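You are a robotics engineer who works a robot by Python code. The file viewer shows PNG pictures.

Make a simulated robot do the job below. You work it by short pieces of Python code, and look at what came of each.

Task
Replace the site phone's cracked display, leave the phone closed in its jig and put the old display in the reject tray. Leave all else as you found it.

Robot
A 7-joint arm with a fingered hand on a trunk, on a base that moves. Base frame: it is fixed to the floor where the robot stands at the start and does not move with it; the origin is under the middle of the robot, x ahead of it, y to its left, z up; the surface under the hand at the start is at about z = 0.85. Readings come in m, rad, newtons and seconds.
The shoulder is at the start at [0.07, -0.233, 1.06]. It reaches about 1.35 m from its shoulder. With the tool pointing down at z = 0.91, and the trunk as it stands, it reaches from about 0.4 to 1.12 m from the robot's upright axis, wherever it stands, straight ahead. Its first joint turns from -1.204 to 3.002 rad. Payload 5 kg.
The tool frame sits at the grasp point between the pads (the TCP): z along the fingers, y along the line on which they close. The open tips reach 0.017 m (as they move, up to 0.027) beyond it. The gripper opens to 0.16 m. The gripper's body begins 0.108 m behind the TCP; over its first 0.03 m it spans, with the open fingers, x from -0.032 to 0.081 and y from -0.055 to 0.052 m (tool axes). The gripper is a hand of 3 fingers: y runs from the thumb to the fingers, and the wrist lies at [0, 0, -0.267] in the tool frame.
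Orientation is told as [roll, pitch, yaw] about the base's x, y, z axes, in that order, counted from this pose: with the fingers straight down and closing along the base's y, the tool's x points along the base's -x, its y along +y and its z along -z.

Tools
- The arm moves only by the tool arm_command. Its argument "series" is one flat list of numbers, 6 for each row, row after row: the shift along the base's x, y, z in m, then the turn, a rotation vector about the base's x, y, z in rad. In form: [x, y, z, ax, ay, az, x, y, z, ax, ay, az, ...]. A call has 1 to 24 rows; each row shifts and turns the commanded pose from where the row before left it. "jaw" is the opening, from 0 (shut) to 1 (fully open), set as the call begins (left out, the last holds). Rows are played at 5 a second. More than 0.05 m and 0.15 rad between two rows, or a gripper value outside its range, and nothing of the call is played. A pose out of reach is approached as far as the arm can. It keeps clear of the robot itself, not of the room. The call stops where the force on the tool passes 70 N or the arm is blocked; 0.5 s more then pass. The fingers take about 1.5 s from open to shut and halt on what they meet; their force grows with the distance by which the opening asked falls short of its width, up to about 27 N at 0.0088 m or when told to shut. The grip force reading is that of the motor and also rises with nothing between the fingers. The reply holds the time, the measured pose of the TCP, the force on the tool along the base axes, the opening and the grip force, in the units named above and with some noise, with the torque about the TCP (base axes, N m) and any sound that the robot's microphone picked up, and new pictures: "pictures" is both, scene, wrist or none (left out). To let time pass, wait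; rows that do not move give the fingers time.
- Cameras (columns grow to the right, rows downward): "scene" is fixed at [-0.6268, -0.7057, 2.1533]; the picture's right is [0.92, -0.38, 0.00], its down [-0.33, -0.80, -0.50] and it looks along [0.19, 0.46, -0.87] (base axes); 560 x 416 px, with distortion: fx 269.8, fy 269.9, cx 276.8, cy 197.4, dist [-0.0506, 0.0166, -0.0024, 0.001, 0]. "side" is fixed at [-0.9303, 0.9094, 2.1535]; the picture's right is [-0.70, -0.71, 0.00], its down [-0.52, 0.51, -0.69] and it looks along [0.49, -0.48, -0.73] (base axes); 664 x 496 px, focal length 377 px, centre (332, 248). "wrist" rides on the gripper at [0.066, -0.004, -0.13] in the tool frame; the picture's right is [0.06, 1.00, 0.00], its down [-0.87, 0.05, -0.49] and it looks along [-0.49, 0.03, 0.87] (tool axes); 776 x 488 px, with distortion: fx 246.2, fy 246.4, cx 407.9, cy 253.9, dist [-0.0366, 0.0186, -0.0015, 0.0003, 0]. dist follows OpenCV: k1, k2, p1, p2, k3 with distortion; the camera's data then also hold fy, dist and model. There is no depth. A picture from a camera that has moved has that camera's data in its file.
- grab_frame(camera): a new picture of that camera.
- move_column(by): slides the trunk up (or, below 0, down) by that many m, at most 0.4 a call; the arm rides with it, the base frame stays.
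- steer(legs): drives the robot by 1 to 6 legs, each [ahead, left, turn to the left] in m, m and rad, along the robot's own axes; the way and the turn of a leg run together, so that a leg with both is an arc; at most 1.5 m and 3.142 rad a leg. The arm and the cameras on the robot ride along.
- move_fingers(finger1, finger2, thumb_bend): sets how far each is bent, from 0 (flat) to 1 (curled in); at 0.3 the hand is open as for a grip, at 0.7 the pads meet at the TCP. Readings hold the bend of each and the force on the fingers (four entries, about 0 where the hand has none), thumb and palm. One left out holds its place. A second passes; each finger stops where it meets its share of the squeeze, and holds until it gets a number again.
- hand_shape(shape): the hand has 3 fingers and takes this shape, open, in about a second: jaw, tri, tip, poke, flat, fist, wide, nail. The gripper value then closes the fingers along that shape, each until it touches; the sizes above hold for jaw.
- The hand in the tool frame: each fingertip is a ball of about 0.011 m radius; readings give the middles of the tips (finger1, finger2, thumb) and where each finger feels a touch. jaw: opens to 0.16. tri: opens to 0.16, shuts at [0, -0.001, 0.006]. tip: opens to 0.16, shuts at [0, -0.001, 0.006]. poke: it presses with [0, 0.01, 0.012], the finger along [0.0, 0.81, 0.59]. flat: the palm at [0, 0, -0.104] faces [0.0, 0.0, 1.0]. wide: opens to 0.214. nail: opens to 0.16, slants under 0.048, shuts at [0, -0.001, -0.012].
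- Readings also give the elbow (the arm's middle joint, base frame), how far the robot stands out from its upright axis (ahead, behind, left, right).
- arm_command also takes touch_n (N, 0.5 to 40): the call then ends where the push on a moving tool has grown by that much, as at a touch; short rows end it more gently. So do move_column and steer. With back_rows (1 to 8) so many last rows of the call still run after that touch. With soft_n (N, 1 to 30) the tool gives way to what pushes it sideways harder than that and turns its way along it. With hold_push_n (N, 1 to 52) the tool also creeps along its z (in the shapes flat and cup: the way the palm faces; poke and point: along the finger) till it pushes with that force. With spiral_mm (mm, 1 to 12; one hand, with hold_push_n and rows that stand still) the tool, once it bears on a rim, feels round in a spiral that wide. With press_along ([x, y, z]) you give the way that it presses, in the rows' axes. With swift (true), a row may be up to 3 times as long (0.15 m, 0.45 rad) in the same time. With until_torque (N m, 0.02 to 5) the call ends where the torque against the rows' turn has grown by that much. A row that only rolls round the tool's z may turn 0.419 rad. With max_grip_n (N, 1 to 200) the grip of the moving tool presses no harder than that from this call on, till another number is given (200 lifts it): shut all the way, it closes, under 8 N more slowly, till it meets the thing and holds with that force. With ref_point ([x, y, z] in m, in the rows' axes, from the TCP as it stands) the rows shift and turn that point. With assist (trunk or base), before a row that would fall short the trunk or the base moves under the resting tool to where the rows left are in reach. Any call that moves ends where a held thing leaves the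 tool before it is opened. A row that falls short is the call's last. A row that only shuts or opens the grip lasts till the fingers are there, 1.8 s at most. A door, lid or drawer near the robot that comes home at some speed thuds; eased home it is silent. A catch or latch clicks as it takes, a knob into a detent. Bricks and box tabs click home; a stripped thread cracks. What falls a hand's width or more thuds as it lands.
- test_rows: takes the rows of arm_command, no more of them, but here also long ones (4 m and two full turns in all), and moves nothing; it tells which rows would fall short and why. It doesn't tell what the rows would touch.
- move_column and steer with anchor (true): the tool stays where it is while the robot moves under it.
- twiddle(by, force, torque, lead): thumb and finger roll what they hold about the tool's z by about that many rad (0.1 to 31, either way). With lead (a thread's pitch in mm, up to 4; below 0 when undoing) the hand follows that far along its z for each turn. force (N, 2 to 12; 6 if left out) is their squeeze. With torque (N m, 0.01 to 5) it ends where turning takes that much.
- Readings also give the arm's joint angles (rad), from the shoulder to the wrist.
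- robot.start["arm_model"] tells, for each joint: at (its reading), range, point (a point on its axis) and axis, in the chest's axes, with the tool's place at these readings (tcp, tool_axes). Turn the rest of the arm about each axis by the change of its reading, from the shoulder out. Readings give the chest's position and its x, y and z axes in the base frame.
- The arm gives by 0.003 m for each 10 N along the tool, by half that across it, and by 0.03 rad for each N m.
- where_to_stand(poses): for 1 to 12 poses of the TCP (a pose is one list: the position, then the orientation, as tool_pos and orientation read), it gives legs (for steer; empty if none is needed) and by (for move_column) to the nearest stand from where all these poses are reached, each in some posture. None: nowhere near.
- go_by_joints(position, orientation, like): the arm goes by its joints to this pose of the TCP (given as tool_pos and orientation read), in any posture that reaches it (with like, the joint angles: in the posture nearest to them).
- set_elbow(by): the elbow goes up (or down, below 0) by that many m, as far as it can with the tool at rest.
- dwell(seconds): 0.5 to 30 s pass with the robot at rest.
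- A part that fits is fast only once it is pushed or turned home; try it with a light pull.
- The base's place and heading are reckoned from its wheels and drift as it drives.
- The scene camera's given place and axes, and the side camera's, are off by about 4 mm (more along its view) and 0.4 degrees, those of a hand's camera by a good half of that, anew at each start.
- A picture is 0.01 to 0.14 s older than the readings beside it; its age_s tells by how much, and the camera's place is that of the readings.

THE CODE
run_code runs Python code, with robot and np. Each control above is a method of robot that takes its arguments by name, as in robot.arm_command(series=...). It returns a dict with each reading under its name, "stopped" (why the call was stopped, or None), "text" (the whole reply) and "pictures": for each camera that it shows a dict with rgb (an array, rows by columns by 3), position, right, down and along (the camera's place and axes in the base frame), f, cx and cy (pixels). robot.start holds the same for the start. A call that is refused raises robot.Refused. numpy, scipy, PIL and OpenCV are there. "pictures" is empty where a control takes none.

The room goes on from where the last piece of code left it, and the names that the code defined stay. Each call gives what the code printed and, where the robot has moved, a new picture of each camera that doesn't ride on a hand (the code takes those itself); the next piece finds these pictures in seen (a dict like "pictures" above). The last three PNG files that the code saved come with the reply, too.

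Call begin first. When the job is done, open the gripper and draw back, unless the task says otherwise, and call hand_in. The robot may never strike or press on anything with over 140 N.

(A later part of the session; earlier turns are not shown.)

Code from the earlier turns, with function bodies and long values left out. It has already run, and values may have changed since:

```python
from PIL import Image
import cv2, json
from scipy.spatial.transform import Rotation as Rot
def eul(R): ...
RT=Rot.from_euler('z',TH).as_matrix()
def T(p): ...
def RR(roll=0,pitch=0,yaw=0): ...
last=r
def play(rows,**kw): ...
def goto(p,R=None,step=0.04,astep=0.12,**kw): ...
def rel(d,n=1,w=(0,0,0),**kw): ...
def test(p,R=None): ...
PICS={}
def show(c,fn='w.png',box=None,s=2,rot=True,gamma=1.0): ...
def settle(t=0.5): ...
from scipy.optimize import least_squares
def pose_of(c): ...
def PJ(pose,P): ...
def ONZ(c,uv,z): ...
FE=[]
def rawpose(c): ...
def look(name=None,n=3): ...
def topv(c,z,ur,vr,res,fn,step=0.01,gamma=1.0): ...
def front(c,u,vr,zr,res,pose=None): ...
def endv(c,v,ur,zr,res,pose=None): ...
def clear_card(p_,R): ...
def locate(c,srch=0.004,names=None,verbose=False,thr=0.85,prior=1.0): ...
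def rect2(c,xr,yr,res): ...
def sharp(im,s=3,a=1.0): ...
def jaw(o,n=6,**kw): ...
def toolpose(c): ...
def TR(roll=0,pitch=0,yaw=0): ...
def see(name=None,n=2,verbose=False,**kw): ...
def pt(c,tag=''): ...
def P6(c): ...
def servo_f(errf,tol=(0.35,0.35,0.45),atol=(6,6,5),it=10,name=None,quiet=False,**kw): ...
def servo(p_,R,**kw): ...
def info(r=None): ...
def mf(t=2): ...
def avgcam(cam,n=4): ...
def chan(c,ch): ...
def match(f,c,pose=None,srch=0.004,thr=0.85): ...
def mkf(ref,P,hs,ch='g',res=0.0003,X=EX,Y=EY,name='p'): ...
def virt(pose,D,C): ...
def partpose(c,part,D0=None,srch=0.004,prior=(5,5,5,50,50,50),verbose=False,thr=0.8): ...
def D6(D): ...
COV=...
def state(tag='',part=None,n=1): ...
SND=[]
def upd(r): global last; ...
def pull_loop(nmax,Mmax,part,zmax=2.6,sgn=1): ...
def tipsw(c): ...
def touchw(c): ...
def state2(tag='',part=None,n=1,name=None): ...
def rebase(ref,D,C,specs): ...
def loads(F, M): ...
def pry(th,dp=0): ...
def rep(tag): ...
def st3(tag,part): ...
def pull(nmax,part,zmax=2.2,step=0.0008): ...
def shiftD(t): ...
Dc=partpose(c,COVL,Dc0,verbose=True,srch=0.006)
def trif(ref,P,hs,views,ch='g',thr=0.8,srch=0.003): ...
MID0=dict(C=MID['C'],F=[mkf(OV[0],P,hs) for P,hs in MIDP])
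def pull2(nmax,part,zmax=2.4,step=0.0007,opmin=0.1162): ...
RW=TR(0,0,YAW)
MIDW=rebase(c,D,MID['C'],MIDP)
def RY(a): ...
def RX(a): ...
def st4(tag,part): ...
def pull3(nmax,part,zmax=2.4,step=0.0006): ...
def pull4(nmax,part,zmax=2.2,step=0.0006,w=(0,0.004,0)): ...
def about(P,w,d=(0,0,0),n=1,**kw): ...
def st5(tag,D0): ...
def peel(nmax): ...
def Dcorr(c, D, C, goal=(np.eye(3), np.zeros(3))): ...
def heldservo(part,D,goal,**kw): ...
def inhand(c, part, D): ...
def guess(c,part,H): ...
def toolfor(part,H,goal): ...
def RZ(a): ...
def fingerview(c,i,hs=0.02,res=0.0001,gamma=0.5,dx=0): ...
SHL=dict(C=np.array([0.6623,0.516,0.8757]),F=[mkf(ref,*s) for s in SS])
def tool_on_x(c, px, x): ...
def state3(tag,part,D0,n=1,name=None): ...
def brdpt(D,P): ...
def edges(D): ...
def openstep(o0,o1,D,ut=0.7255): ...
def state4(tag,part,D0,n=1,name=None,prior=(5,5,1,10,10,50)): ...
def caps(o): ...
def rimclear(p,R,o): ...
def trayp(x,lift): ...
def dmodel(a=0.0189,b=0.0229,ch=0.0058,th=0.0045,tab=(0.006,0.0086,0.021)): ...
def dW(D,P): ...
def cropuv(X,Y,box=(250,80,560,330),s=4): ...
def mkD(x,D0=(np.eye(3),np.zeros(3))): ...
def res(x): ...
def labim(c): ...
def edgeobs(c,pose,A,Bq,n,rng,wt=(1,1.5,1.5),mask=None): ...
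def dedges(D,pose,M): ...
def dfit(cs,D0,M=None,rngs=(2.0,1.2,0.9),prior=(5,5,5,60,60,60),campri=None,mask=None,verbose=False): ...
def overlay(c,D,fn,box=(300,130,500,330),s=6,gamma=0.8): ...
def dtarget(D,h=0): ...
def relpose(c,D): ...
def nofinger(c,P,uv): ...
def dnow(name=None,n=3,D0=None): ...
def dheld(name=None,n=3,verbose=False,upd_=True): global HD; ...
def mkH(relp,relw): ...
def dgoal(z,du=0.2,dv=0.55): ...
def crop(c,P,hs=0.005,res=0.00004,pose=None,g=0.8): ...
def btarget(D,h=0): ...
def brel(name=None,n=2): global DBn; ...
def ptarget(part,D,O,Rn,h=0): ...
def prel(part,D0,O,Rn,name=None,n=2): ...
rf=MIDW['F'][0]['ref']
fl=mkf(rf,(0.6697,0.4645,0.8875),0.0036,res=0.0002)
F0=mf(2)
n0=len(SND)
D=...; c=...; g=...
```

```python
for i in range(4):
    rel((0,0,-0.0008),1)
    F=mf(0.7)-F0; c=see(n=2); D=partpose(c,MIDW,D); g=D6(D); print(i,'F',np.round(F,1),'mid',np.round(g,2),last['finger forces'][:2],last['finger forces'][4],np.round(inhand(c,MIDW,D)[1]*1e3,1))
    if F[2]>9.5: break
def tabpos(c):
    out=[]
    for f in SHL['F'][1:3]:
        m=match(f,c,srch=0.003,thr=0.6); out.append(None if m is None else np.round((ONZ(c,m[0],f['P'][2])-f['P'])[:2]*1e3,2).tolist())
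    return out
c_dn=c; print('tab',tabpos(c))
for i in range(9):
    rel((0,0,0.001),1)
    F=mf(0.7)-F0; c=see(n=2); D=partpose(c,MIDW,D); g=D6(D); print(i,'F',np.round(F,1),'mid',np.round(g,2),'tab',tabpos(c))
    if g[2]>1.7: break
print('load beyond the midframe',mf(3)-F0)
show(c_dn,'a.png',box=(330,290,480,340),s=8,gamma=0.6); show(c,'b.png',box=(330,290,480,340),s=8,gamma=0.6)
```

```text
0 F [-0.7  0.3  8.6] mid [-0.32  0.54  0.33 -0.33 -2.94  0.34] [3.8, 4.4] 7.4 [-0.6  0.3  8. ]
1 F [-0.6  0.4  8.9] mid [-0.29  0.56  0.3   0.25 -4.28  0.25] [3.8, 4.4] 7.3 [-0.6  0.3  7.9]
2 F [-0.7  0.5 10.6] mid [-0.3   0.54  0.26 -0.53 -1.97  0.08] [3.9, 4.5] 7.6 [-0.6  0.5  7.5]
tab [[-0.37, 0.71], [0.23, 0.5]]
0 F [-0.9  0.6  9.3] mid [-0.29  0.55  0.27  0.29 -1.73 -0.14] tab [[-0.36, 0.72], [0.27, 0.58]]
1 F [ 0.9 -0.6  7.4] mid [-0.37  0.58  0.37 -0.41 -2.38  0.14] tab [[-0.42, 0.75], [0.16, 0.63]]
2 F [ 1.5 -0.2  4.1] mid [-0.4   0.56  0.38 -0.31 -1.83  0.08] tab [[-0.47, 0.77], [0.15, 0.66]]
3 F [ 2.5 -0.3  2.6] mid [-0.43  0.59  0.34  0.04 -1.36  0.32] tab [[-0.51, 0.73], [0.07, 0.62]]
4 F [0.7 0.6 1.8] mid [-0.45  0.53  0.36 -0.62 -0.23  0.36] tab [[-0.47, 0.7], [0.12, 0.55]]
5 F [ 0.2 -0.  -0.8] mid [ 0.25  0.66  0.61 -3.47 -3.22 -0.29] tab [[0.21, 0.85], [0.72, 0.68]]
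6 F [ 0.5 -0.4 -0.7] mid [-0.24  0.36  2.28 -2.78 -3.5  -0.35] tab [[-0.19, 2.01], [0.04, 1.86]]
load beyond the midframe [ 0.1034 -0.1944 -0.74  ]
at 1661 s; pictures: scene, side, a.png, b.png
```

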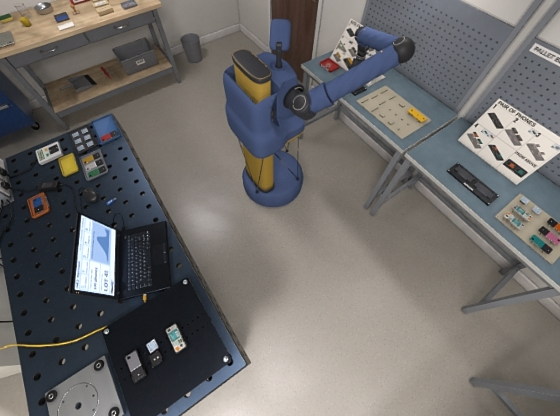

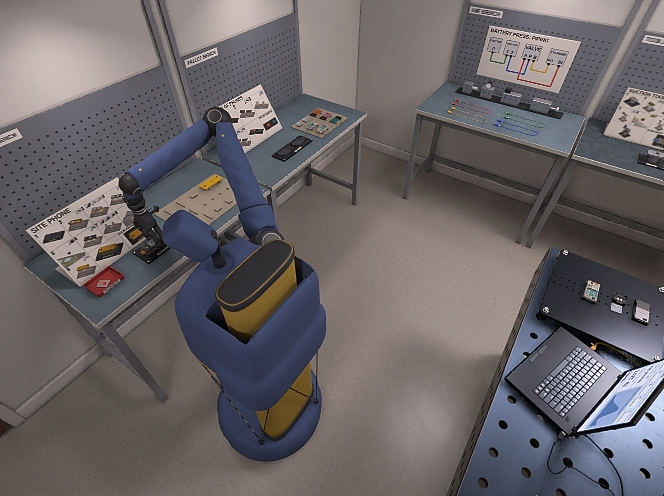

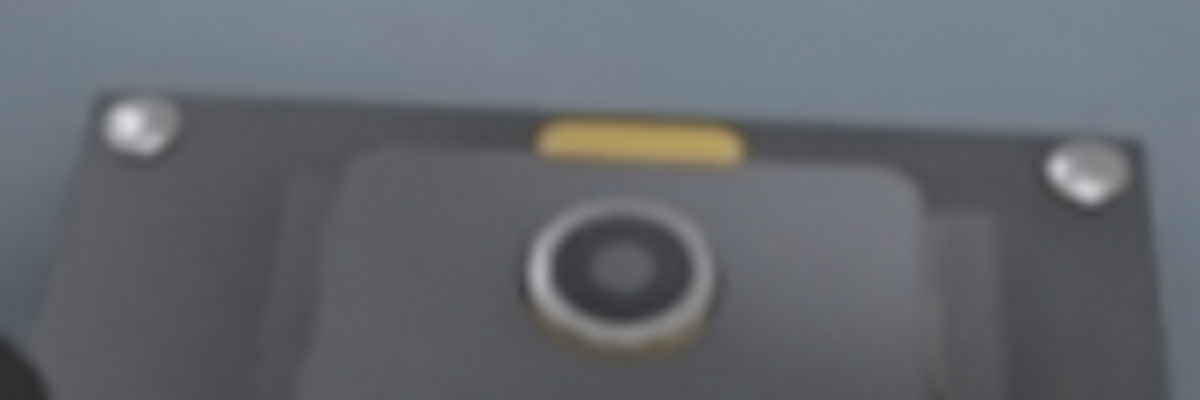

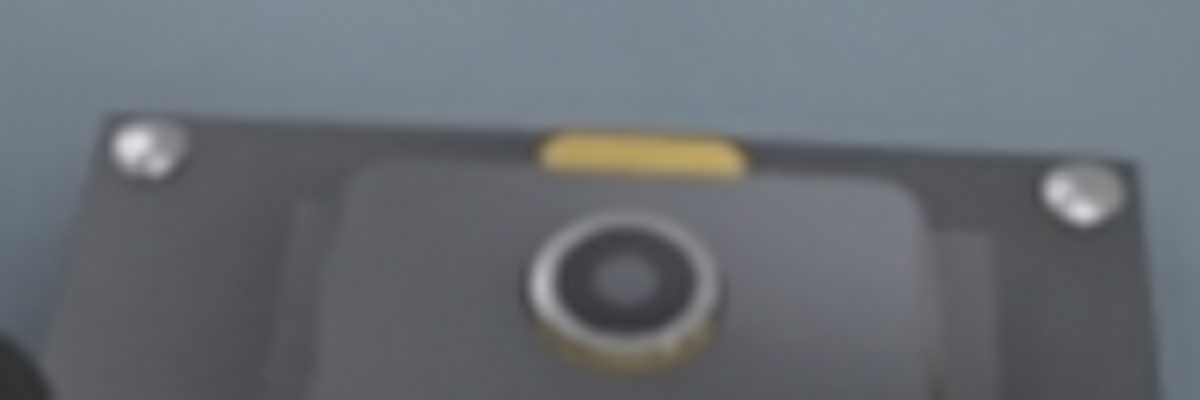

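```python
for i in range(8):
    e=np.array([-0.1-g[0],0.3-g[1]])*1e-3
    rel((e[0]*0.5,e[1]*0.5,-0.0007),1)
    F=mf(0.6)-F0; c=see(n=2); D=partpose(c,MIDW,D); g=D6(D); print(i,'F',np.round(F,1),'mid',np.round(g,2))
    if F[2]>1.5: break
jaw(0.070,6)
c=servo((0.6625,0.5156,0.8858),TR(-0.001,0.001,1.571),quiet=True,tol=(0.5,0.5,0.5))
c=see('mid_back',n=6,verbose=True); D=partpose(c,MIDW,verbose=True)
rf=MIDW['F'][0]['ref']; print('ref raw',np.round(D6(partpose(PICS['midw_open'],MIDW)),2),PICS['midw_open']['nloc'],tabpos(PICS['midw_open']),tabpos(c))
goto((0.6625,0.5156,0.93),RT@RW)
upd(robot.hand_shape(shape='wide'))
for k in ('o0','o1','o2','o3','o4'):
    Rt,p_=toolpose(PICS[k]); print(k,np.round(p_,4),np.round(eul(Rt),3))
```

```text
0 F [ 0.3  0.1 -0.7] mid [-0.12  0.01  1.5  -3.46 -4.1  -0.38]
1 F [ 0.2 -0.3 -0.7] mid [-0.12  0.01  1.51 -3.53 -3.76 -0.44]
2 F [-0.2  0.1  0.1] mid [-0.12  0.57  0.3   0.65 -6.09 -0.59]
3 F [-0.1  0.5  1.5] mid [-0.07  0.36  0.29  0.89 -1.94 -0.64]
4 F [ 1.6 -0.1  4. ] mid [-0.34  0.4   0.32 -0.3  -4.28 -1.38]
  it 5 err mm [-0.1  -0.29  0.2 ] mrad [ 0.  -1.3 -3.7] n 5 F [-0.6 -0.3 -0.2]
loc n 5 med 0.08 d [-0.05  0.04 -0.04 -0.34 -0.44 -0.04] sd [0.23 0.21 0.15 1.15 1.19 0.93] ['lab', 'sFL', 'sFR', 'sNL', 'sNR']
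  part [-0.35  0.4   0.32 -0.61 -4.11 -0.69] feat [0, 1, 2, 3, 4, 5, 6, 7, 8, 9] err [0.08 0.11 0.03 0.15 0.07 0.01 0.02 0.04 0.11 0.13] sd [0.07 0.08 0.13 2.68 4.85 0.75]
ref raw [-0.22  0.01 -0.02  0.02  0.29  4.34] 14 [[-0.9, 0.0], [-0.29, -0.23]] [[-0.37, 0.55], [0.13, 0.42]]
o0 [0.6911 0.5142 0.9218] [ 0.003  0.001 -0.001]
o1 [0.6598 0.5162 0.925 ] [ 0.003 -0.751 -0.   ]
o2 [0.6408 0.5013 0.9443] [0.003 0.001 0.809]
o3 [0.6454 0.4992 0.9342] [-0.001  0.001  1.568]
o4 [0.6429 0.5683 0.9345] [-0.004 -0.002  1.566]
at 1679 s; pictures: scene, side
```

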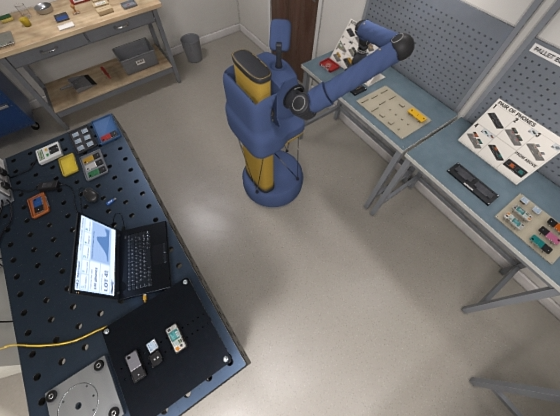

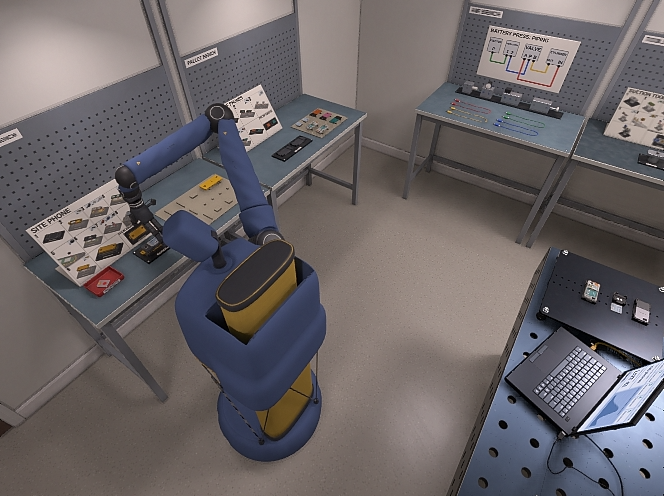

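```python
goto((0.66,0.51,0.945),RR(0,0,0.8)); goto((0.6911,0.5142,0.9218),RR(0,0,0)); q0=see('q0',n=5,verbose=True)
goto((0.6598,0.5162,0.925),RR(0.003,-0.751,0)); q1=see('q1',n=6,verbose=True)
goto((0.68,0.51,0.94),RR(0,0,0))
partpose(q0,MID0,verbose=True); partpose(q1,MID0,verbose=True); partpose(PICS['o1'],MID0,verbose=True)
ims=[front(PICS[k],0.634,(0.445,0.60),(0.864,0.902),0.00011) for k in ('o1','q1')]; Image.fromarray(np.clip(255*(np.clip(np.vstack(ims),0,255)/255)**0.55,0,255).astype(np.uint8)).save('a.png')
a=np.asarray(PICS['midw_open']['rgb'],np.float32)[::-1,::-1,1]; b=np.asarray(PICS['mid_back']['rgb'],np.float32)[::-1,::-1,1]
im=np.stack([a,b,b],-1); Image.fromarray(np.clip(cv2.resize(im,None,fx=2,fy=2),0,255).astype(np.uint8)).save('b.png')
print(sum(1 for f in FE if f['name']=='card'),sum(1 for f in FE if f.get('off')))
```

```text
loc n 8 med 0.06 d [ 0.05 -0.51 -0.93  1.13  0.03 -0.13] sd [0.24 0.24 0.18 1.24 1.04 0.87] ['lab', 'sFL', 'sFR', 'sNL', 'sNR']
loc n 7 med 0.1 d [-0.46 -0.71 -0.34  0.37  0.52 -0.42] sd [0.19 0.17 0.13 1.05 1.09 0.99] ['card', 'lab', 'sFL']
  part [-0.51  0.45  0.52  0.51  2.89  0.42] feat [0, 1, 2, 3, 4, 5, 6, 7, 8, 9] err [0.02 0.05 0.03 0.11 0.05 0.18 0.06 0.06 0.17 0.15] sd [0.13 0.05 0.13 4.61 8.81 1.05]
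  part [-0.76  0.39  0.41 -3.06 -0.69 -0.67] feat [0, 1, 2, 3, 4, 5, 6, 7, 8, 9] err [0.07 0.13 0.07 0.22 0.13 0.23 0.18 0.09 0.21 0.49] sd [0.13 0.03 0.08 2.06 3.2  2.82]
  part [-0.65  0.07  0.38 -1.69  1.04 -3.07] feat [1, 2, 3, 4, 5, 6, 7, 8, 9] err [0.02 0.04 0.12 0.23 0.21 0.04 0.09 0.25 0.11] sd [0.15 0.04 0.09 2.12 2.9  2.76]
80 4
at 1687 s; pictures: scene, side, a.png, b.png
```

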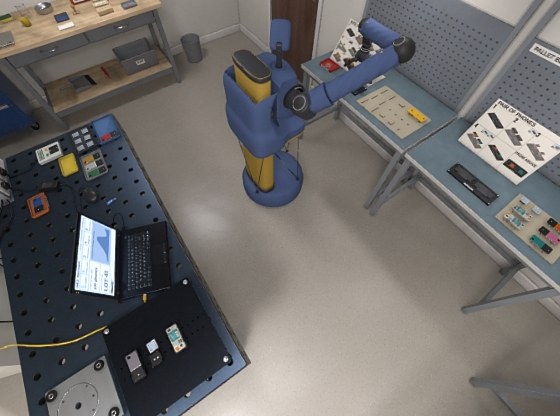

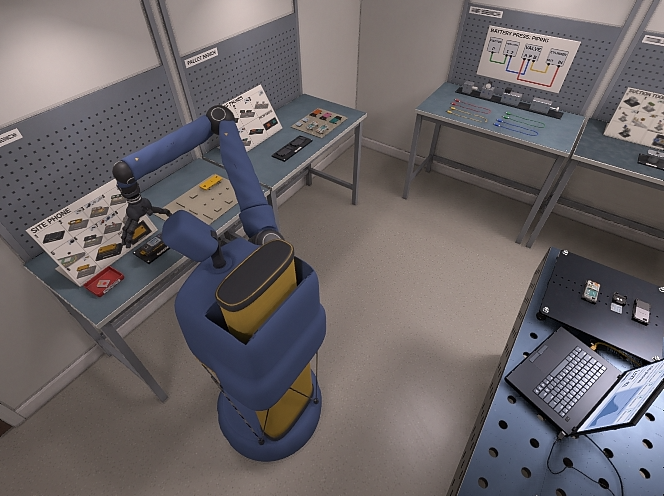

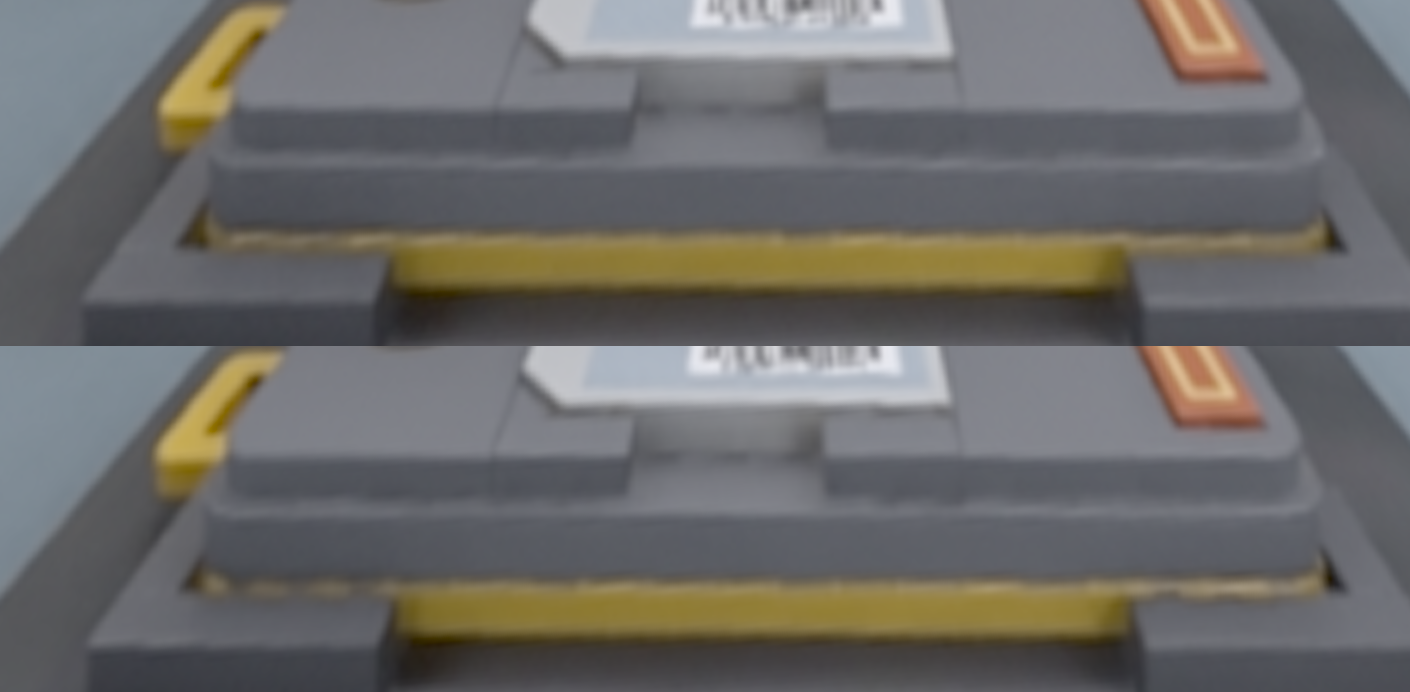

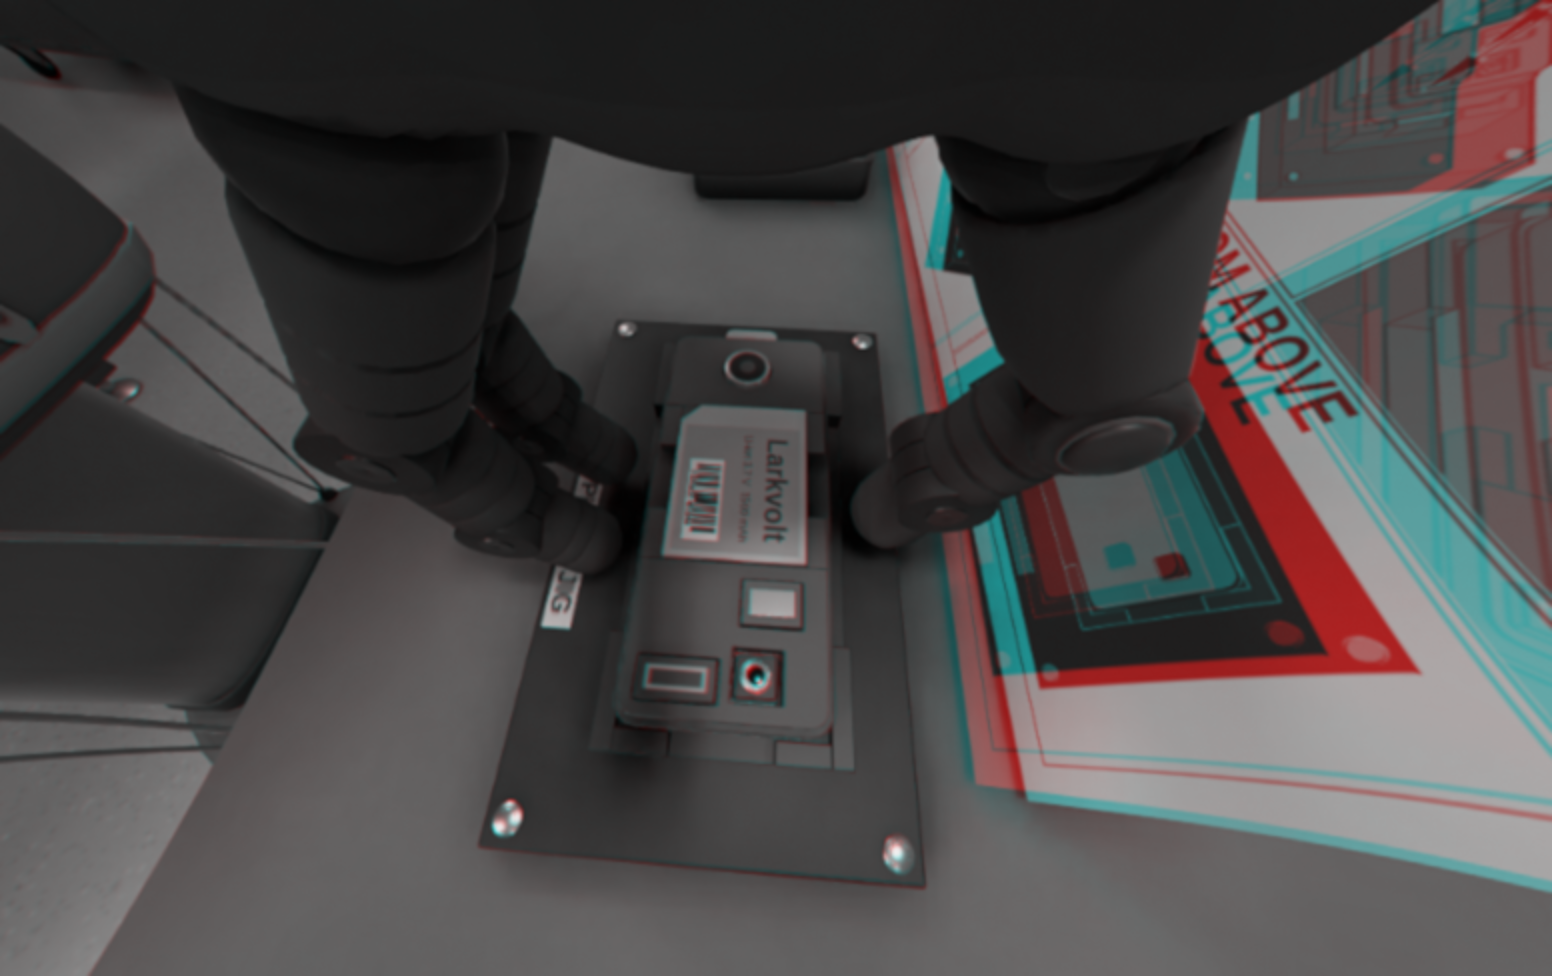

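```python
CF=[f for f in FE if f['name']=='card' and f.get('cnt',9)>=3 and not f.get('off')]
def cardobs(c,srch=0.02,pose=None,thr=0.8):
    out=[]
    for f in CF:
        m=match(f,c,pose,srch=srch,thr=thr)
        if m: out.append((f['P'],m[0]))
    return out
for k in ['cov_open','len3','pop1','cov_hand','o0','o1','o3','midw_open','midw_g','low1','mid_hand','b0','b1','b3','bw0','d4','tray0','tray2','q1']:
    c=PICS[k]; o=cardobs(c)
    if len(o)>=2:
        e=np.array([uv-PJ(pose_of(c),P) for P,uv in o]); print(k,c['last']['time_s'],len(o),np.round(np.median(e,0),1))
    else: print(k,c['last']['time_s'],len(o))
# rigid planar displacement of the card now
obs=[(PICS[k],P,uv) for k in ('q0','q1','d4','s4','tray0','tray2','tray4','mid_back') for P,uv in cardobs(PICS[k])]
Cc=np.array([0.738,0.65,0.85])
def res(x):
    return np.concatenate([PJ(pose_of(c),RZ(x[2])@(P-Cc)+Cc+[x[0],x[1],0])-uv for c,P,uv in obs])
so=least_squares(res,[0.01,0,0],loss='cauchy',f_scale=1.0,x_scale=[0.001,0.001,0.005]); print(len(obs),so.x,np.median(np.abs(so.fun)))
```

```text
cov_open 271.9 12 [-0.1  0. ]
len3 567.3 17 [-0.  0.]
pop1 607.0 17 [-0.   0.1]
cov_hand 617.1 27 [-0.1  0. ]
o0 643.4 24 [-0.1  0.1]
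o1 645.7 55 [-0. -0.]
o3 650.8 20 [-0.1 -0.1]
midw_open 785.1 10 [-0.  -0.1]
midw_g 797.7 10 [-0.1 -0. ]
low1 886.2 57 [0. 0.]
mid_hand 997.7 29 [-0.1  0.1]
b0 1077.9 23 [-4.6  9.4]
b1 1075.2 53 [-2.5  0.5]
b3 1070.0 20 [-16.4  -2.4]
bw0 1103.4 10 [-20.8  -4.6]
d4 1288.5 51 [-2.8  0.2]
tray0 1300.2 15 [-9.2 -2.6]
tray2 1340.1 11 [-1.4  2. ]
q1 1685.6 53 [-2.5  0.4]
217 [ 0.008  -0.0025  0.0311] 0.22187761495277414
at 1687 s; pictures: none, as the robot has not moved
```

```python
for f in FE:
    if f['name']=='card': f['off']=True
def shf(c,idx=(0,1,2)):
    return [None if (m:=match(SHL['F'][i],c,srch=0.002,thr=0.7)) is None else np.round((ONZ(c,m[0],0.8755)-SHL['F'][i]['P'])[:2]*1e3,2).tolist() for i in idx]
for k in ['ph0','ph1','k0','k1','k2','k3','k4','k5','k6','k7','pre','cov_open']:
    c=PICS[k]; Rt,p_=toolpose(c)
    try: D1=partpose(c,COV,prior=(3,3,0.1,1,1,20)); 
    except Exception: D1=None
    print(k,c['last']['time_s'],c.get('nloc'),np.round(p_,3),np.round(eul(Rt),2),None if D1 is None else np.round(D6(D1)[[0,1,5]],2),shf(c))
for k in ['o0','o2','o3','o4','q0','mid_back']:
    c=PICS[k]; D1=partpose(c,MID0,prior=(3,3,0.1,1,1,20)); print(k,np.round(D6(D1)[[0,1,5]],2),shf(c))
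print([ (np.round(f['P'],4).tolist(),f['ch'],f['n']) for f in COV['F']])
topv(COV['F'][0]['ref'],0.8919,(0.62,0.71),(0.44,0.60),0.00013,'a.png',gamma=0.8)
topv(PICS['mid_back'],0.8885,(0.62,0.71),(0.44,0.60),0.00013,'b.png',gamma=0.55)
topv(PICS['q0'],0.8885,(0.62,0.71),(0.44,0.60),0.00013,'c.png',gamma=0.55)
```

```text
Traceback (most recent call last):
  File "code151", line 9, in <module>
    print(k,c['last']['time_s'],c.get('nloc'),np.round(p_,3),np.round(eul(Rt),2),None if D1 is None else np.round(D6(D1)[[0,1,5]],2),shf(c))
            ~^^^^^^^^
KeyError: 'last'
at 1687 s; pictures: none, as the robot has not moved
```

```python
for k in ['ph0','ph1','k0','k1','k2','k3','k4','k5','k6','k7','pre','cov_open']:
    c=PICS[k]; Rt,p_=toolpose(c)
    try: D1=partpose(c,COV,prior=(3,3,0.1,1,1,20))
    except Exception: D1=None
    print(k,'pose' in c,c.get('nloc'),np.round(p_,3),np.round(eul(Rt),2),None if D1 is None else np.round(D6(D1)[[0,1,5]],2),shf(c))
for k in ['o0','o2','o3','o4','q0','mid_back']:
    c=PICS[k]; D1=partpose(c,MID0,prior=(3,3,0.1,1,1,20)); print(k,np.round(D6(D1)[[0,1,5]],2),shf(c))
print([ (np.round(f['P'],4).tolist(),f['ch'],f['n']) for f in COV['F']])
topv(COV['F'][0]['ref'],0.8919,(0.62,0.71),(0.44,0.60),0.00013,'a.png',gamma=0.8)
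topv(PICS['mid_back'],0.8885,(0.62,0.71),(0.44,0.60),0.00013,'b.png',gamma=0.55)
topv(PICS['q0'],0.8885,(0.62,0.71),(0.44,0.60),0.00013,'c.png',gamma=0.55)
```

```text
ph0 True None [0.704 0.509 0.939] [0.   0.01 0.  ] [-0.08  0.31 -7.21] [[0.03, -0.03], [-0.06, -0.04], [0.09, -0.44]]
ph1 True None [0.657 0.502 0.934] [-0.   -0.75 -0.  ] [0.28 0.21 0.14] [None, [-0.33, -0.05], None]
k0 True None [0.641 0.56  0.944] [-0.    0.    1.75] [0.15 0.08 0.12] [[-0.17, 0.22], [0.27, 0.15], [-0.31, 0.12]]
k1 True None [0.621 0.5   1.02 ] [0.  0.  2.2] [ 0.18 -0.09  1.83] [[-0.34, 0.52], [0.7, 0.75], [-0.24, 0.76]]
k2 True None [0.63  0.469 0.951] [-0.   -0.41  1.58] [ 0.22 -0.04 -4.27] [None, None, None]
k3 True None [0.65 0.44 0.95] [0.   0.   1.57] [  0.34   0.15 -12.62] [None, None, None]
k4 True None [0.669 0.498 0.94 ] [-0.   0.   0.5] [ 0.01  0.22 -0.06] [None, [0.33, 0.36], [0.19, 0.89]]
k5 True None [0.69  0.519 0.934] [ 0.  0. -0.] [ 0.14  0.14 -1.66] [[-0.01, -0.13], [0.09, -0.08], [-0.33, -0.64]]
k6 True None [0.67  0.501 0.959] [ 0.  -0.  -0.7] [0.22 0.22 0.77] [[0.17, 0.1], [0.48, -0.09], [-0.72, -1.15]]
k7 True None [0.662 0.501 0.94 ] [-0.  -0.6 -0. ] [ 0.19  0.17 -3.91] [None, [-0.02, -0.2], None]
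pre True 25 [0.662 0.516 0.925] [-0.   -0.    1.58] [ 0.14  0.22 -0.9 ] [None, [0.43, -0.0], [0.97, 0.7]]
cov_open True 16 [0.662 0.516 0.893] [0.   0.   1.58] [ 0.   -0.   -0.01] [None, None, None]
o0 [ 0.    0.   -0.01] [[-0.14, -0.33], [-0.1, -0.67], [-0.27, -0.93]]
o2 [0.19 0.   0.1 ] [[0.07, -0.42], [-0.02, -0.15], [-0.73, -0.7]]
o3 [ 0.05 -0.08 -0.07] [[0.07, -0.58], [-0.25, -0.24], [-0.16, -0.31]]
o4 [-0.31 -0.13 -0.73] [[-0.27, -0.38], [-0.13, -0.43], [-0.66, -0.41]]
q0 [-0.4   0.44  0.26] [[-0.22, 0.26], [-0.4, 0.12], [-0.48, -0.22]]
mid_back [-0.41  0.52 -0.75] [None, [-0.37, 0.55], [0.13, 0.42]]
[([0.6696, 0.4652, 0.8919], 'y', 23), ([0.6623, 0.5626, 0.8919], 'g', 33), ([0.6549, 0.5102, 0.8919], 'g', 16), ([0.6694, 0.5104, 0.8919], 'g', 16), ([0.6368, 0.4548, 0.8916], 'y', 16), ([0.6368, 0.5772, 0.8916], 'y', 16), ([0.6878, 0.4548, 0.8916], 'y', 16), ([0.6878, 0.5772, 0.8916], 'y', 16)]
at 1687 s; pictures: a.png, b.png, c.png
```

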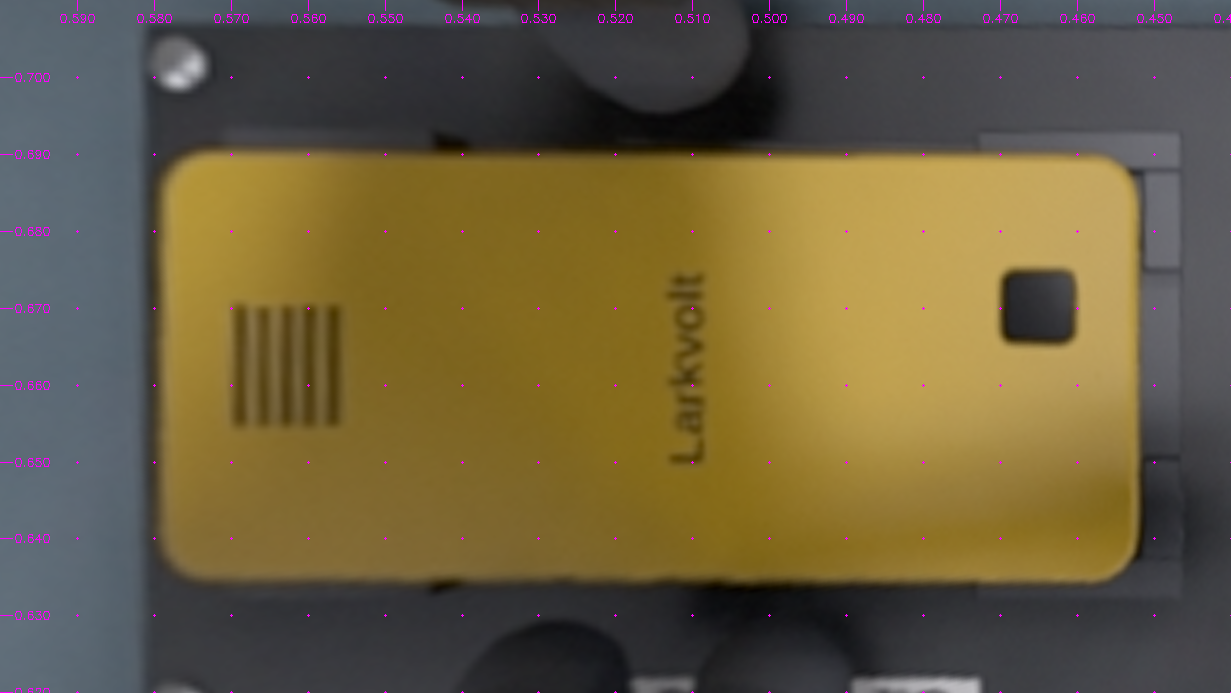

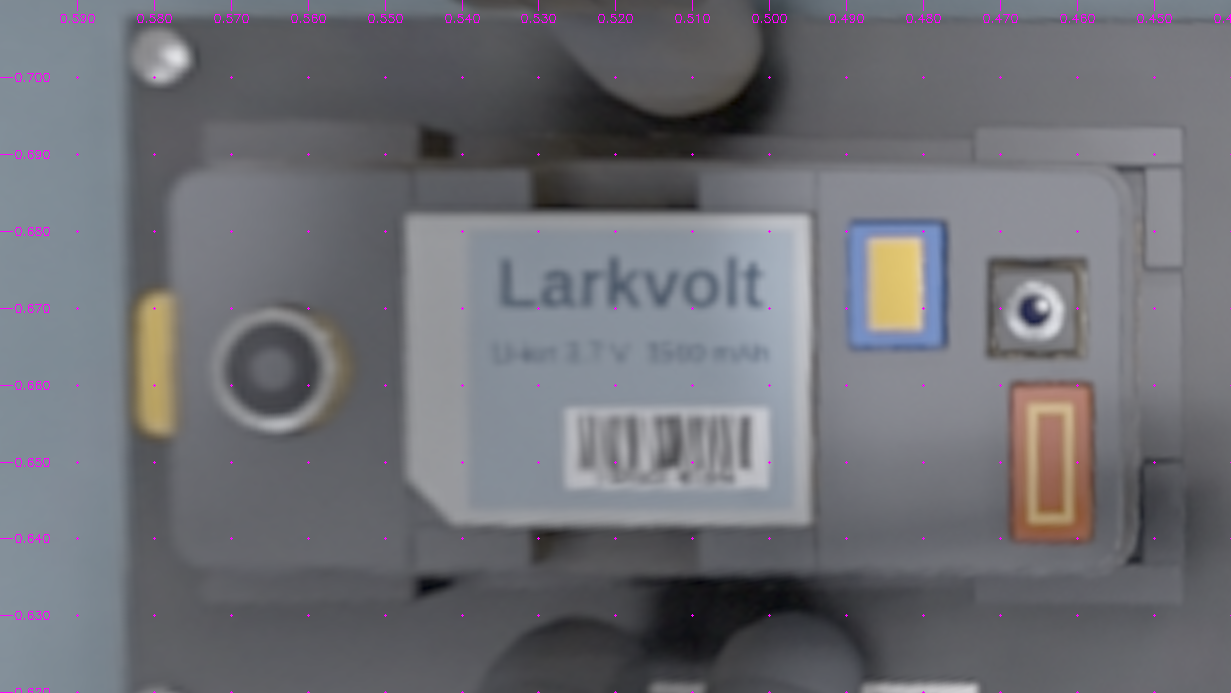

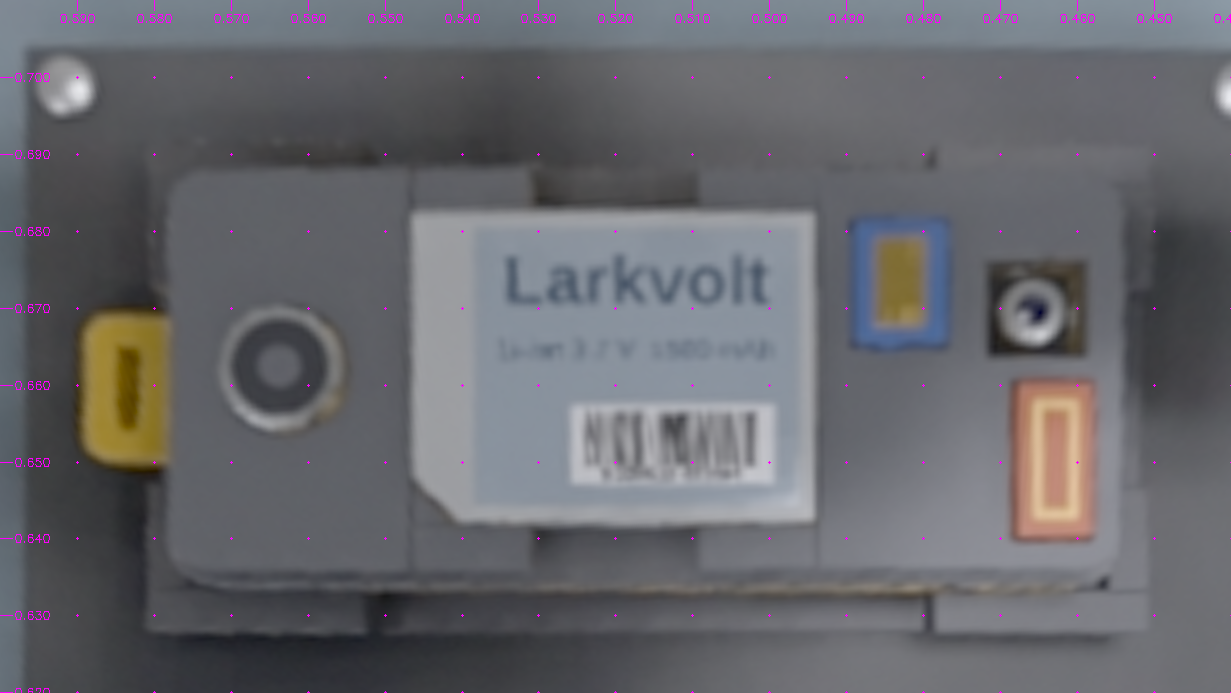

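```python
GC=(RZ(0.001),np.array([-0.0002,0.0004,0]))
RCn=RY(0.012)@RZ(-0.003)@RW; OC=np.array([0.0002,0.0,0.0100])
upd(robot.hand_shape(shape='jaw')); jaw(0.070,6)
goto((0.66,0.45,0.95),RR(0,0,0.8)); goto((0.68,0.28,0.95),RT@RW)
p,R=ptarget(COV,Dc,OC,RCn,0.055); print(p,test(p,RT@R)); r=goto(p,RT@R); print(r['stopped'])
p,R=ptarget(COV,Dc,OC,RCn,0.022); goto(p,RT@R,step=0.01)
c,D,e,w=prel(COV,Dc,OC,RCn); partpose(c,COV,D,verbose=True); rel(e*[1,1,0.8],6,w*0.8)
for i in range(9):
    c,D,e,w=prel(COV,D,OC,RCn)
    if (np.abs(e)<[0.0005,0.0009,0.0005]).all() and (np.abs(w)<0.008).all(): break
    rel(e*0.65,1,w*0.5*(np.abs(w)>0.006))
partpose(c,COV,D,verbose=True); print(mf(1))
show(c,'a.png',box=(250,100,560,400),s=4,gamma=0.7)
```

```text
[0.8024 0.0313 0.9293] every row is in reach
fingertips at the last pose, as now bent (base frame): [[0.738, 0.168, 0.925], [0.733, 0.198, 0.925], [0.826, 0.2, 0.924]]
None
part [ 139.2 -486.   -18.4   -2.2    1.5   -8.8] err [  0.92   1.79 -17.85] [ 1.8  1.  -1.8] [0.1, 0.0, 0.0, 0.0, 0.1, 0.0] [0.8 0.  0.1]
  part [ 139.21 -485.95  -18.41   -2.09    1.45   -8.77] feat [0, 1, 2, 3, 4, 5, 6, 7] err [0.5  0.74 0.13 0.08 0.22 0.03 0.05 0.87] sd [0.06 0.06 0.16 2.7  7.15 0.81]
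part [ 139.8 -484.9  -17.9   -0.6    0.4   -9.6] err [ 0.21  0.19 -3.29] [ 2.1  1.9 -2.7] [0.1, 0.0, 0.0, 0.0, 0.0, 0.0] [0.1 0.2 0.3]
part [ 139.6 -485.4  -17.5   -2.5    0.6   -8.6] err [ 0.59  0.47 -1.04] [ 2.3  1.4 -1.7] [0.0, 0.0, 0.0, 0.1, 0.0, 0.0] [-0.5 -1.   0.4]
part [ 139.8 -485.8  -17.8   -2.7    1.1   -9.5] err [-0.16  0.11 -0.16] [ 2.3  1.4 -2.6] [0.0, 0.1, 0.0, 0.0, 0.0, 0.0] [0.2 1.  0.1]
  part [ 139.78 -485.78  -17.82   -2.79    1.61   -9.52] feat [0, 1, 2, 3, 4, 5, 6, 7] err [0.53 0.81 0.32 0.06 0.26 0.04 0.07 0.96] sd [0.06 0.05 0.13 2.35 6.35 0.76]
[ 0.0056 -0.1236  0.01  ]
at 1704 s; pictures: scene, side, a.png
```

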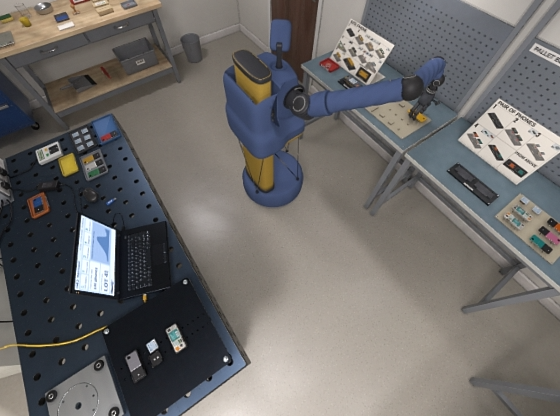

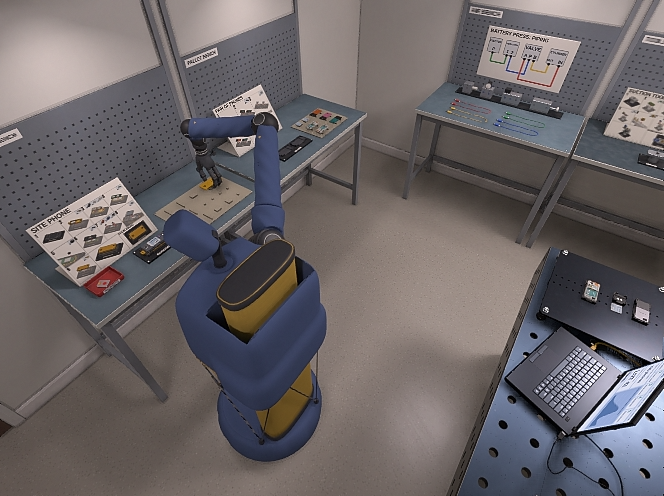

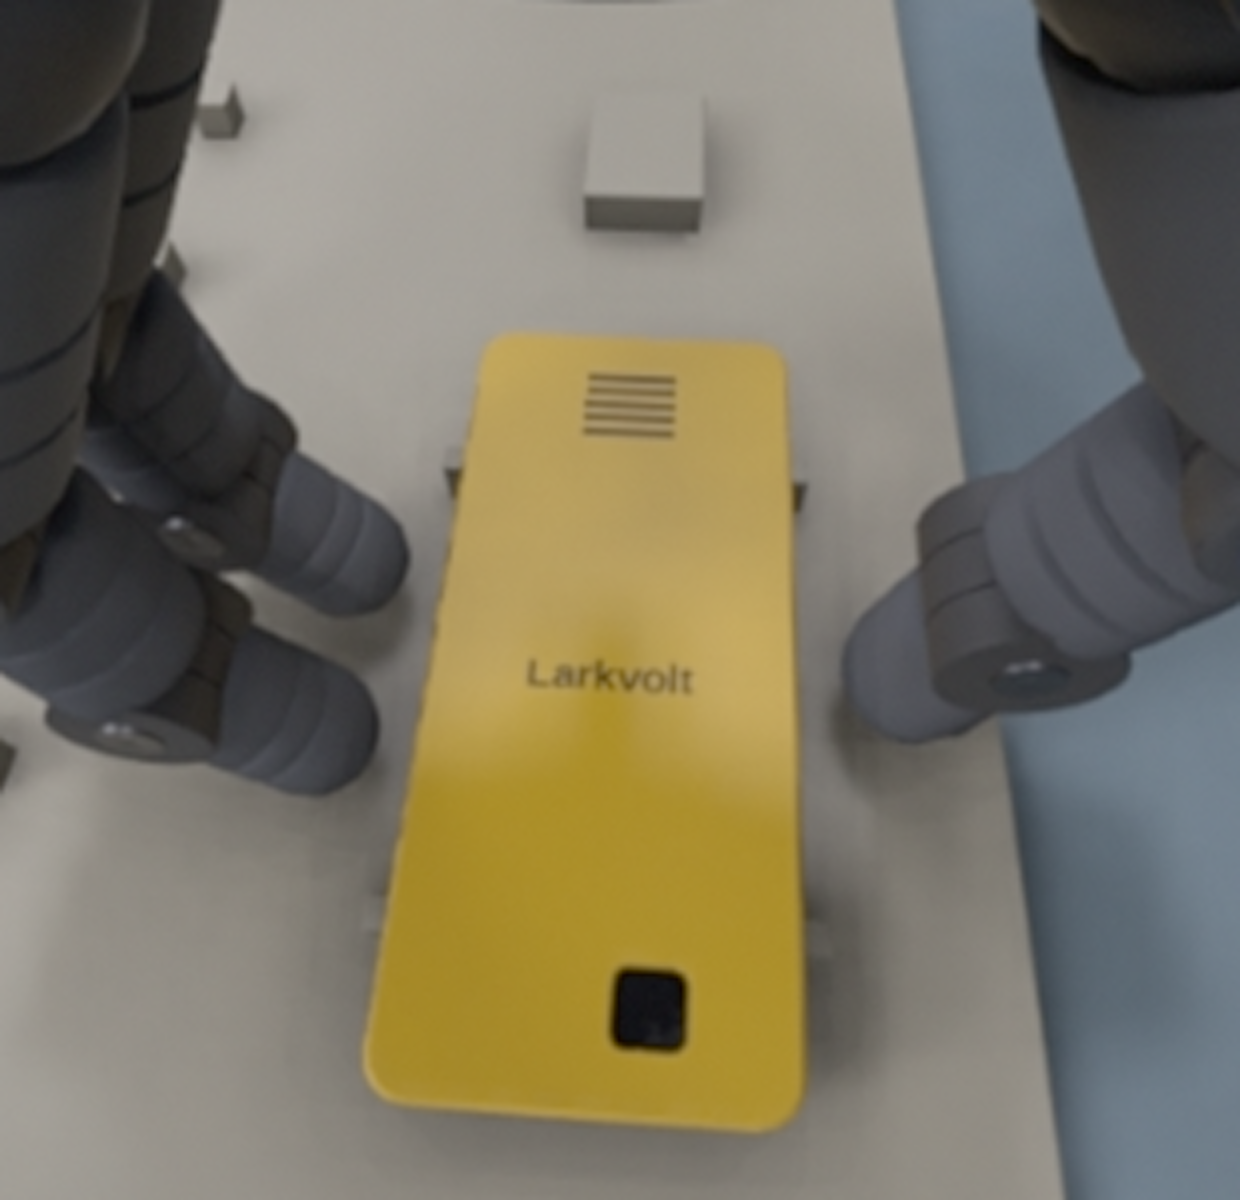

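```python
rel((0,0,-0.0008),1); print(mf(0.6),np.round(T(last['tool_pos']),4))
jaw(0.061,4,max_grip_n=7.5)
play([[0]*6]*6,jaw=0.0,max_grip_n=7.5); F,c,D=state3('shut',COV,D)
for i in range(2):
    r=rel((0,0,0.0016),2); F,c,D=state3('up%d'%i,COV,(D[0],D[1]+[0,0,0.0015]),n=2); HC=inhand(c,COV,D); print('      inhand',np.round(HC[1]*1e3,2),np.round(Rot.from_matrix(RCn@HC[0]).as_rotvec()*1e3,1))
for i in range(2):
    settle(2); rel((0,0,0.002),1); rel((0,0,-0.002),1); F,c,D=state3('wait',COV,D,n=2); HC=inhand(c,COV,D); print('      inhand',np.round(HC[1]*1e3,2),np.round(Rot.from_matrix(RCn@HC[0]).as_rotvec()*1e3,1))
```

```text
[ 0.4625 -0.1346  0.13  ] [0.8026 0.0314 0.876 ]
shut F [-0.   0.  -0.1] tool [803.   30.8 875.8] [0.01  0.002 1.565] part [ 140.2 -484.9  -17.7   -1.1    8.7   -4.2] ff [3.7, 3.7, 7.3] open 0.0515 
      tips [[766.4, 15.9, 870.9], [765.6, 46.0, 870.5], [839.4, 30.7, 871.3]] touch [[775.2, 15.3, 871.0], [775.7, 46.1, 871.2], [830.9, 30.2, 872.2]]
up0 F [-0.1  0.  -0.1] tool [802.5  31.2 877.3] [0.01  0.002 1.563] part [ 139.7 -484.5  -16.2   -1.9    8.3   -5.8] ff [3.7, 3.8, 7.4] open 0.0515 
      tips [[765.9, 16.4, 872.4], [765.1, 46.5, 871.9], [838.9, 31.1, 872.8]] touch [[774.0, 15.9, 872.3], [774.9, 46.1, 872.1], [830.3, 30.6, 873.5]]
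      inhand [-0.25  0.43  9.51] [ 0.4 10.6  1.5]
up1 F [-0.1  0.  -0.2] tool [801.8  31.1 879.3] [0.011 0.002 1.564] part [ 138.9 -484.6  -14.2   -1.5    9.1   -5.2] ff [3.7, 3.6, 7.4] open 0.0515 
      tips [[765.1, 16.3, 874.4], [764.3, 46.4, 874.0], [838.1, 31.0, 874.8]] touch [[772.8, 16.5, 874.3], [773.4, 46.4, 874.5], [830.5, 31.3, 874.7]]
      inhand [-0.25  0.43  9.52] [ 0.6 10.4  1.5]
wait F [-0.2  0.1 -0. ] tool [802.5  32.4 879. ] [0.01  0.002 1.564] part [ 139.7 -483.4  -14.6   -1.1    8.    -6. ] ff [3.6, 3.7, 7.5] open 0.0515 
      tips [[765.8, 17.5, 874.1], [765.0, 47.6, 873.6], [838.8, 32.2, 874.5]] touch [[774.7, 18.0, 874.8], [775.1, 47.1, 874.3], [830.6, 32.6, 874.5]]
      inhand [-0.25  0.43  9.52] [ 1.  10.   1.3]
wait F [-0.1  0.  -0.2] tool [801.9  30.3 879.7] [0.01  0.003 1.564] part [ 139.  -485.5  -13.8   -1.6    8.    -5.2] ff [3.6, 3.8, 7.4] open 0.0515 
      tips [[765.2, 15.4, 874.8], [764.4, 45.5, 874.4], [838.2, 30.2, 875.3]] touch [[773.9, 16.0, 874.9], [773.2, 45.6, 875.1], [829.8, 30.2, 875.6]]
      inhand [-0.25  0.43  9.53] [ 0.9 10.   1.1]
at 1722 s; pictures: scene, side
```

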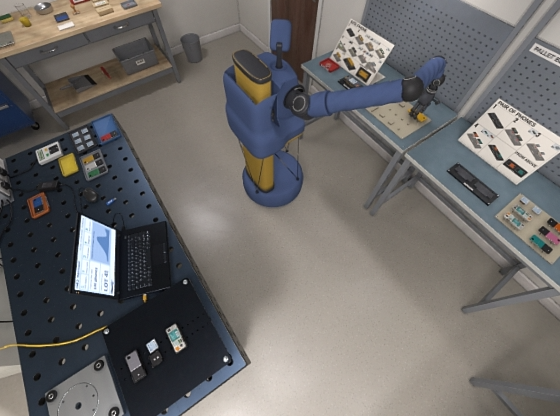

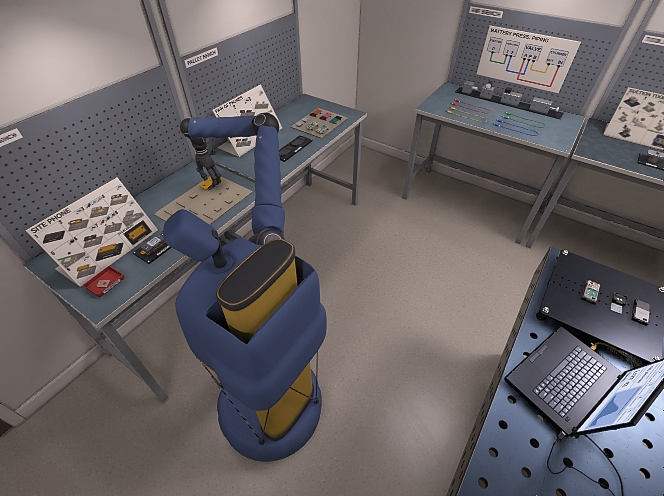

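```python
rel((0,0,0.04),6)
r=goto((0.68,0.28,0.925),RT@RCn,step=0.02); print(r['stopped'])
p,R=toolfor(COV,HC,(GC[0],GC[1]+[0,0,0.028])); r=goto(p,RT@R,step=0.02); print(r['stopped'],last['opening'])
p,R=toolfor(COV,HC,(GC[0],GC[1]+[0,0,0.012])); r=goto(p,RT@R,step=0.005)
c=see(n=3); D=partpose(c,COV,guess(c,COV,HC),verbose=True); print(np.round(inhand(c,COV,D)[1]*1e3,2),c['nloc'])
c,D=heldservo(COV,D,(GC[0],GC[1]+[0,0,0.0075]),tol=(0.3,0.3,0.6),atol=(6,9,2.5),it=14)
c=see('cov_over',n=5); D=partpose(c,COV,D,verbose=True); HC=inhand(c,COV,D); print(np.round(HC[1]*1e3,2),c['nloc'])
show(c,'a.png',box=(250,100,560,400),s=4,gamma=0.6)
```

```text
None
None 0.0515
  part [ -1.27  -2.02  13.57  -5.27 -19.49   3.98] feat [0, 1, 2, 3, 4, 5, 6, 7] err [0.27 0.6  0.04 0.04 0.58 0.06 0.02 0.51] sd [0.05 0.05 0.13 2.21 4.92 0.73]
[0.22 0.35 8.34] 5
  it 0 err mm [ 1.25  2.39 -6.12] mrad [ 5.6 19.2 -3.2] n 5 F [ 1.4  0.4 -0.4]
  it 1 err mm [ 0.93  0.57 -0.63] mrad [ 4.8 -8.1 -2.1] n 5 F [-0.6 -1.   0.5]
  it 2 err mm [ 0.13  0.1  -0.13] mrad [ 2.9 -8.7 -2.5] n 5 F [-0.1 -0.4 -0.1]
  it 3 err mm [ 0.08 -0.82  0.06] mrad [-0.9  5.  -3.8] n 5 F [-0.4  0.5 -0.5]
  it 4 err mm [ 0.55 -0.87 -0.34] mrad [2.7 0.2 1.6] n 5 F [ 0.3 -0.8  0.4]
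  it 5 err mm [ 0.41 -0.5   0.01] mrad [ 3.2 -1.1  2.2] n 5 F [ 0.3  0.1 -0.1]
  it 6 err mm [-0.66  0.45  0.39] mrad [-0.3 -5.9  3.1] n 5 F [ 0.3  0.5 -0.2]
  it 7 err mm [ 0.08  0.22 -0.11] mrad [ 0.8 -1.9  2.4] n 5 F [-0.2  0.5 -0.5]
  part [-0.28  0.17  7.58 -0.6   1.27 -1.21] feat [0, 1, 2, 3, 4, 5, 6, 7] err [0.07 0.69 0.12 0.1  0.24 0.34 0.1  0.11] sd [0.04 0.05 0.13 2.2  4.51 0.68]
[0.3  0.36 8.34] 5
at 1739 s; pictures: scene, side, a.png
```

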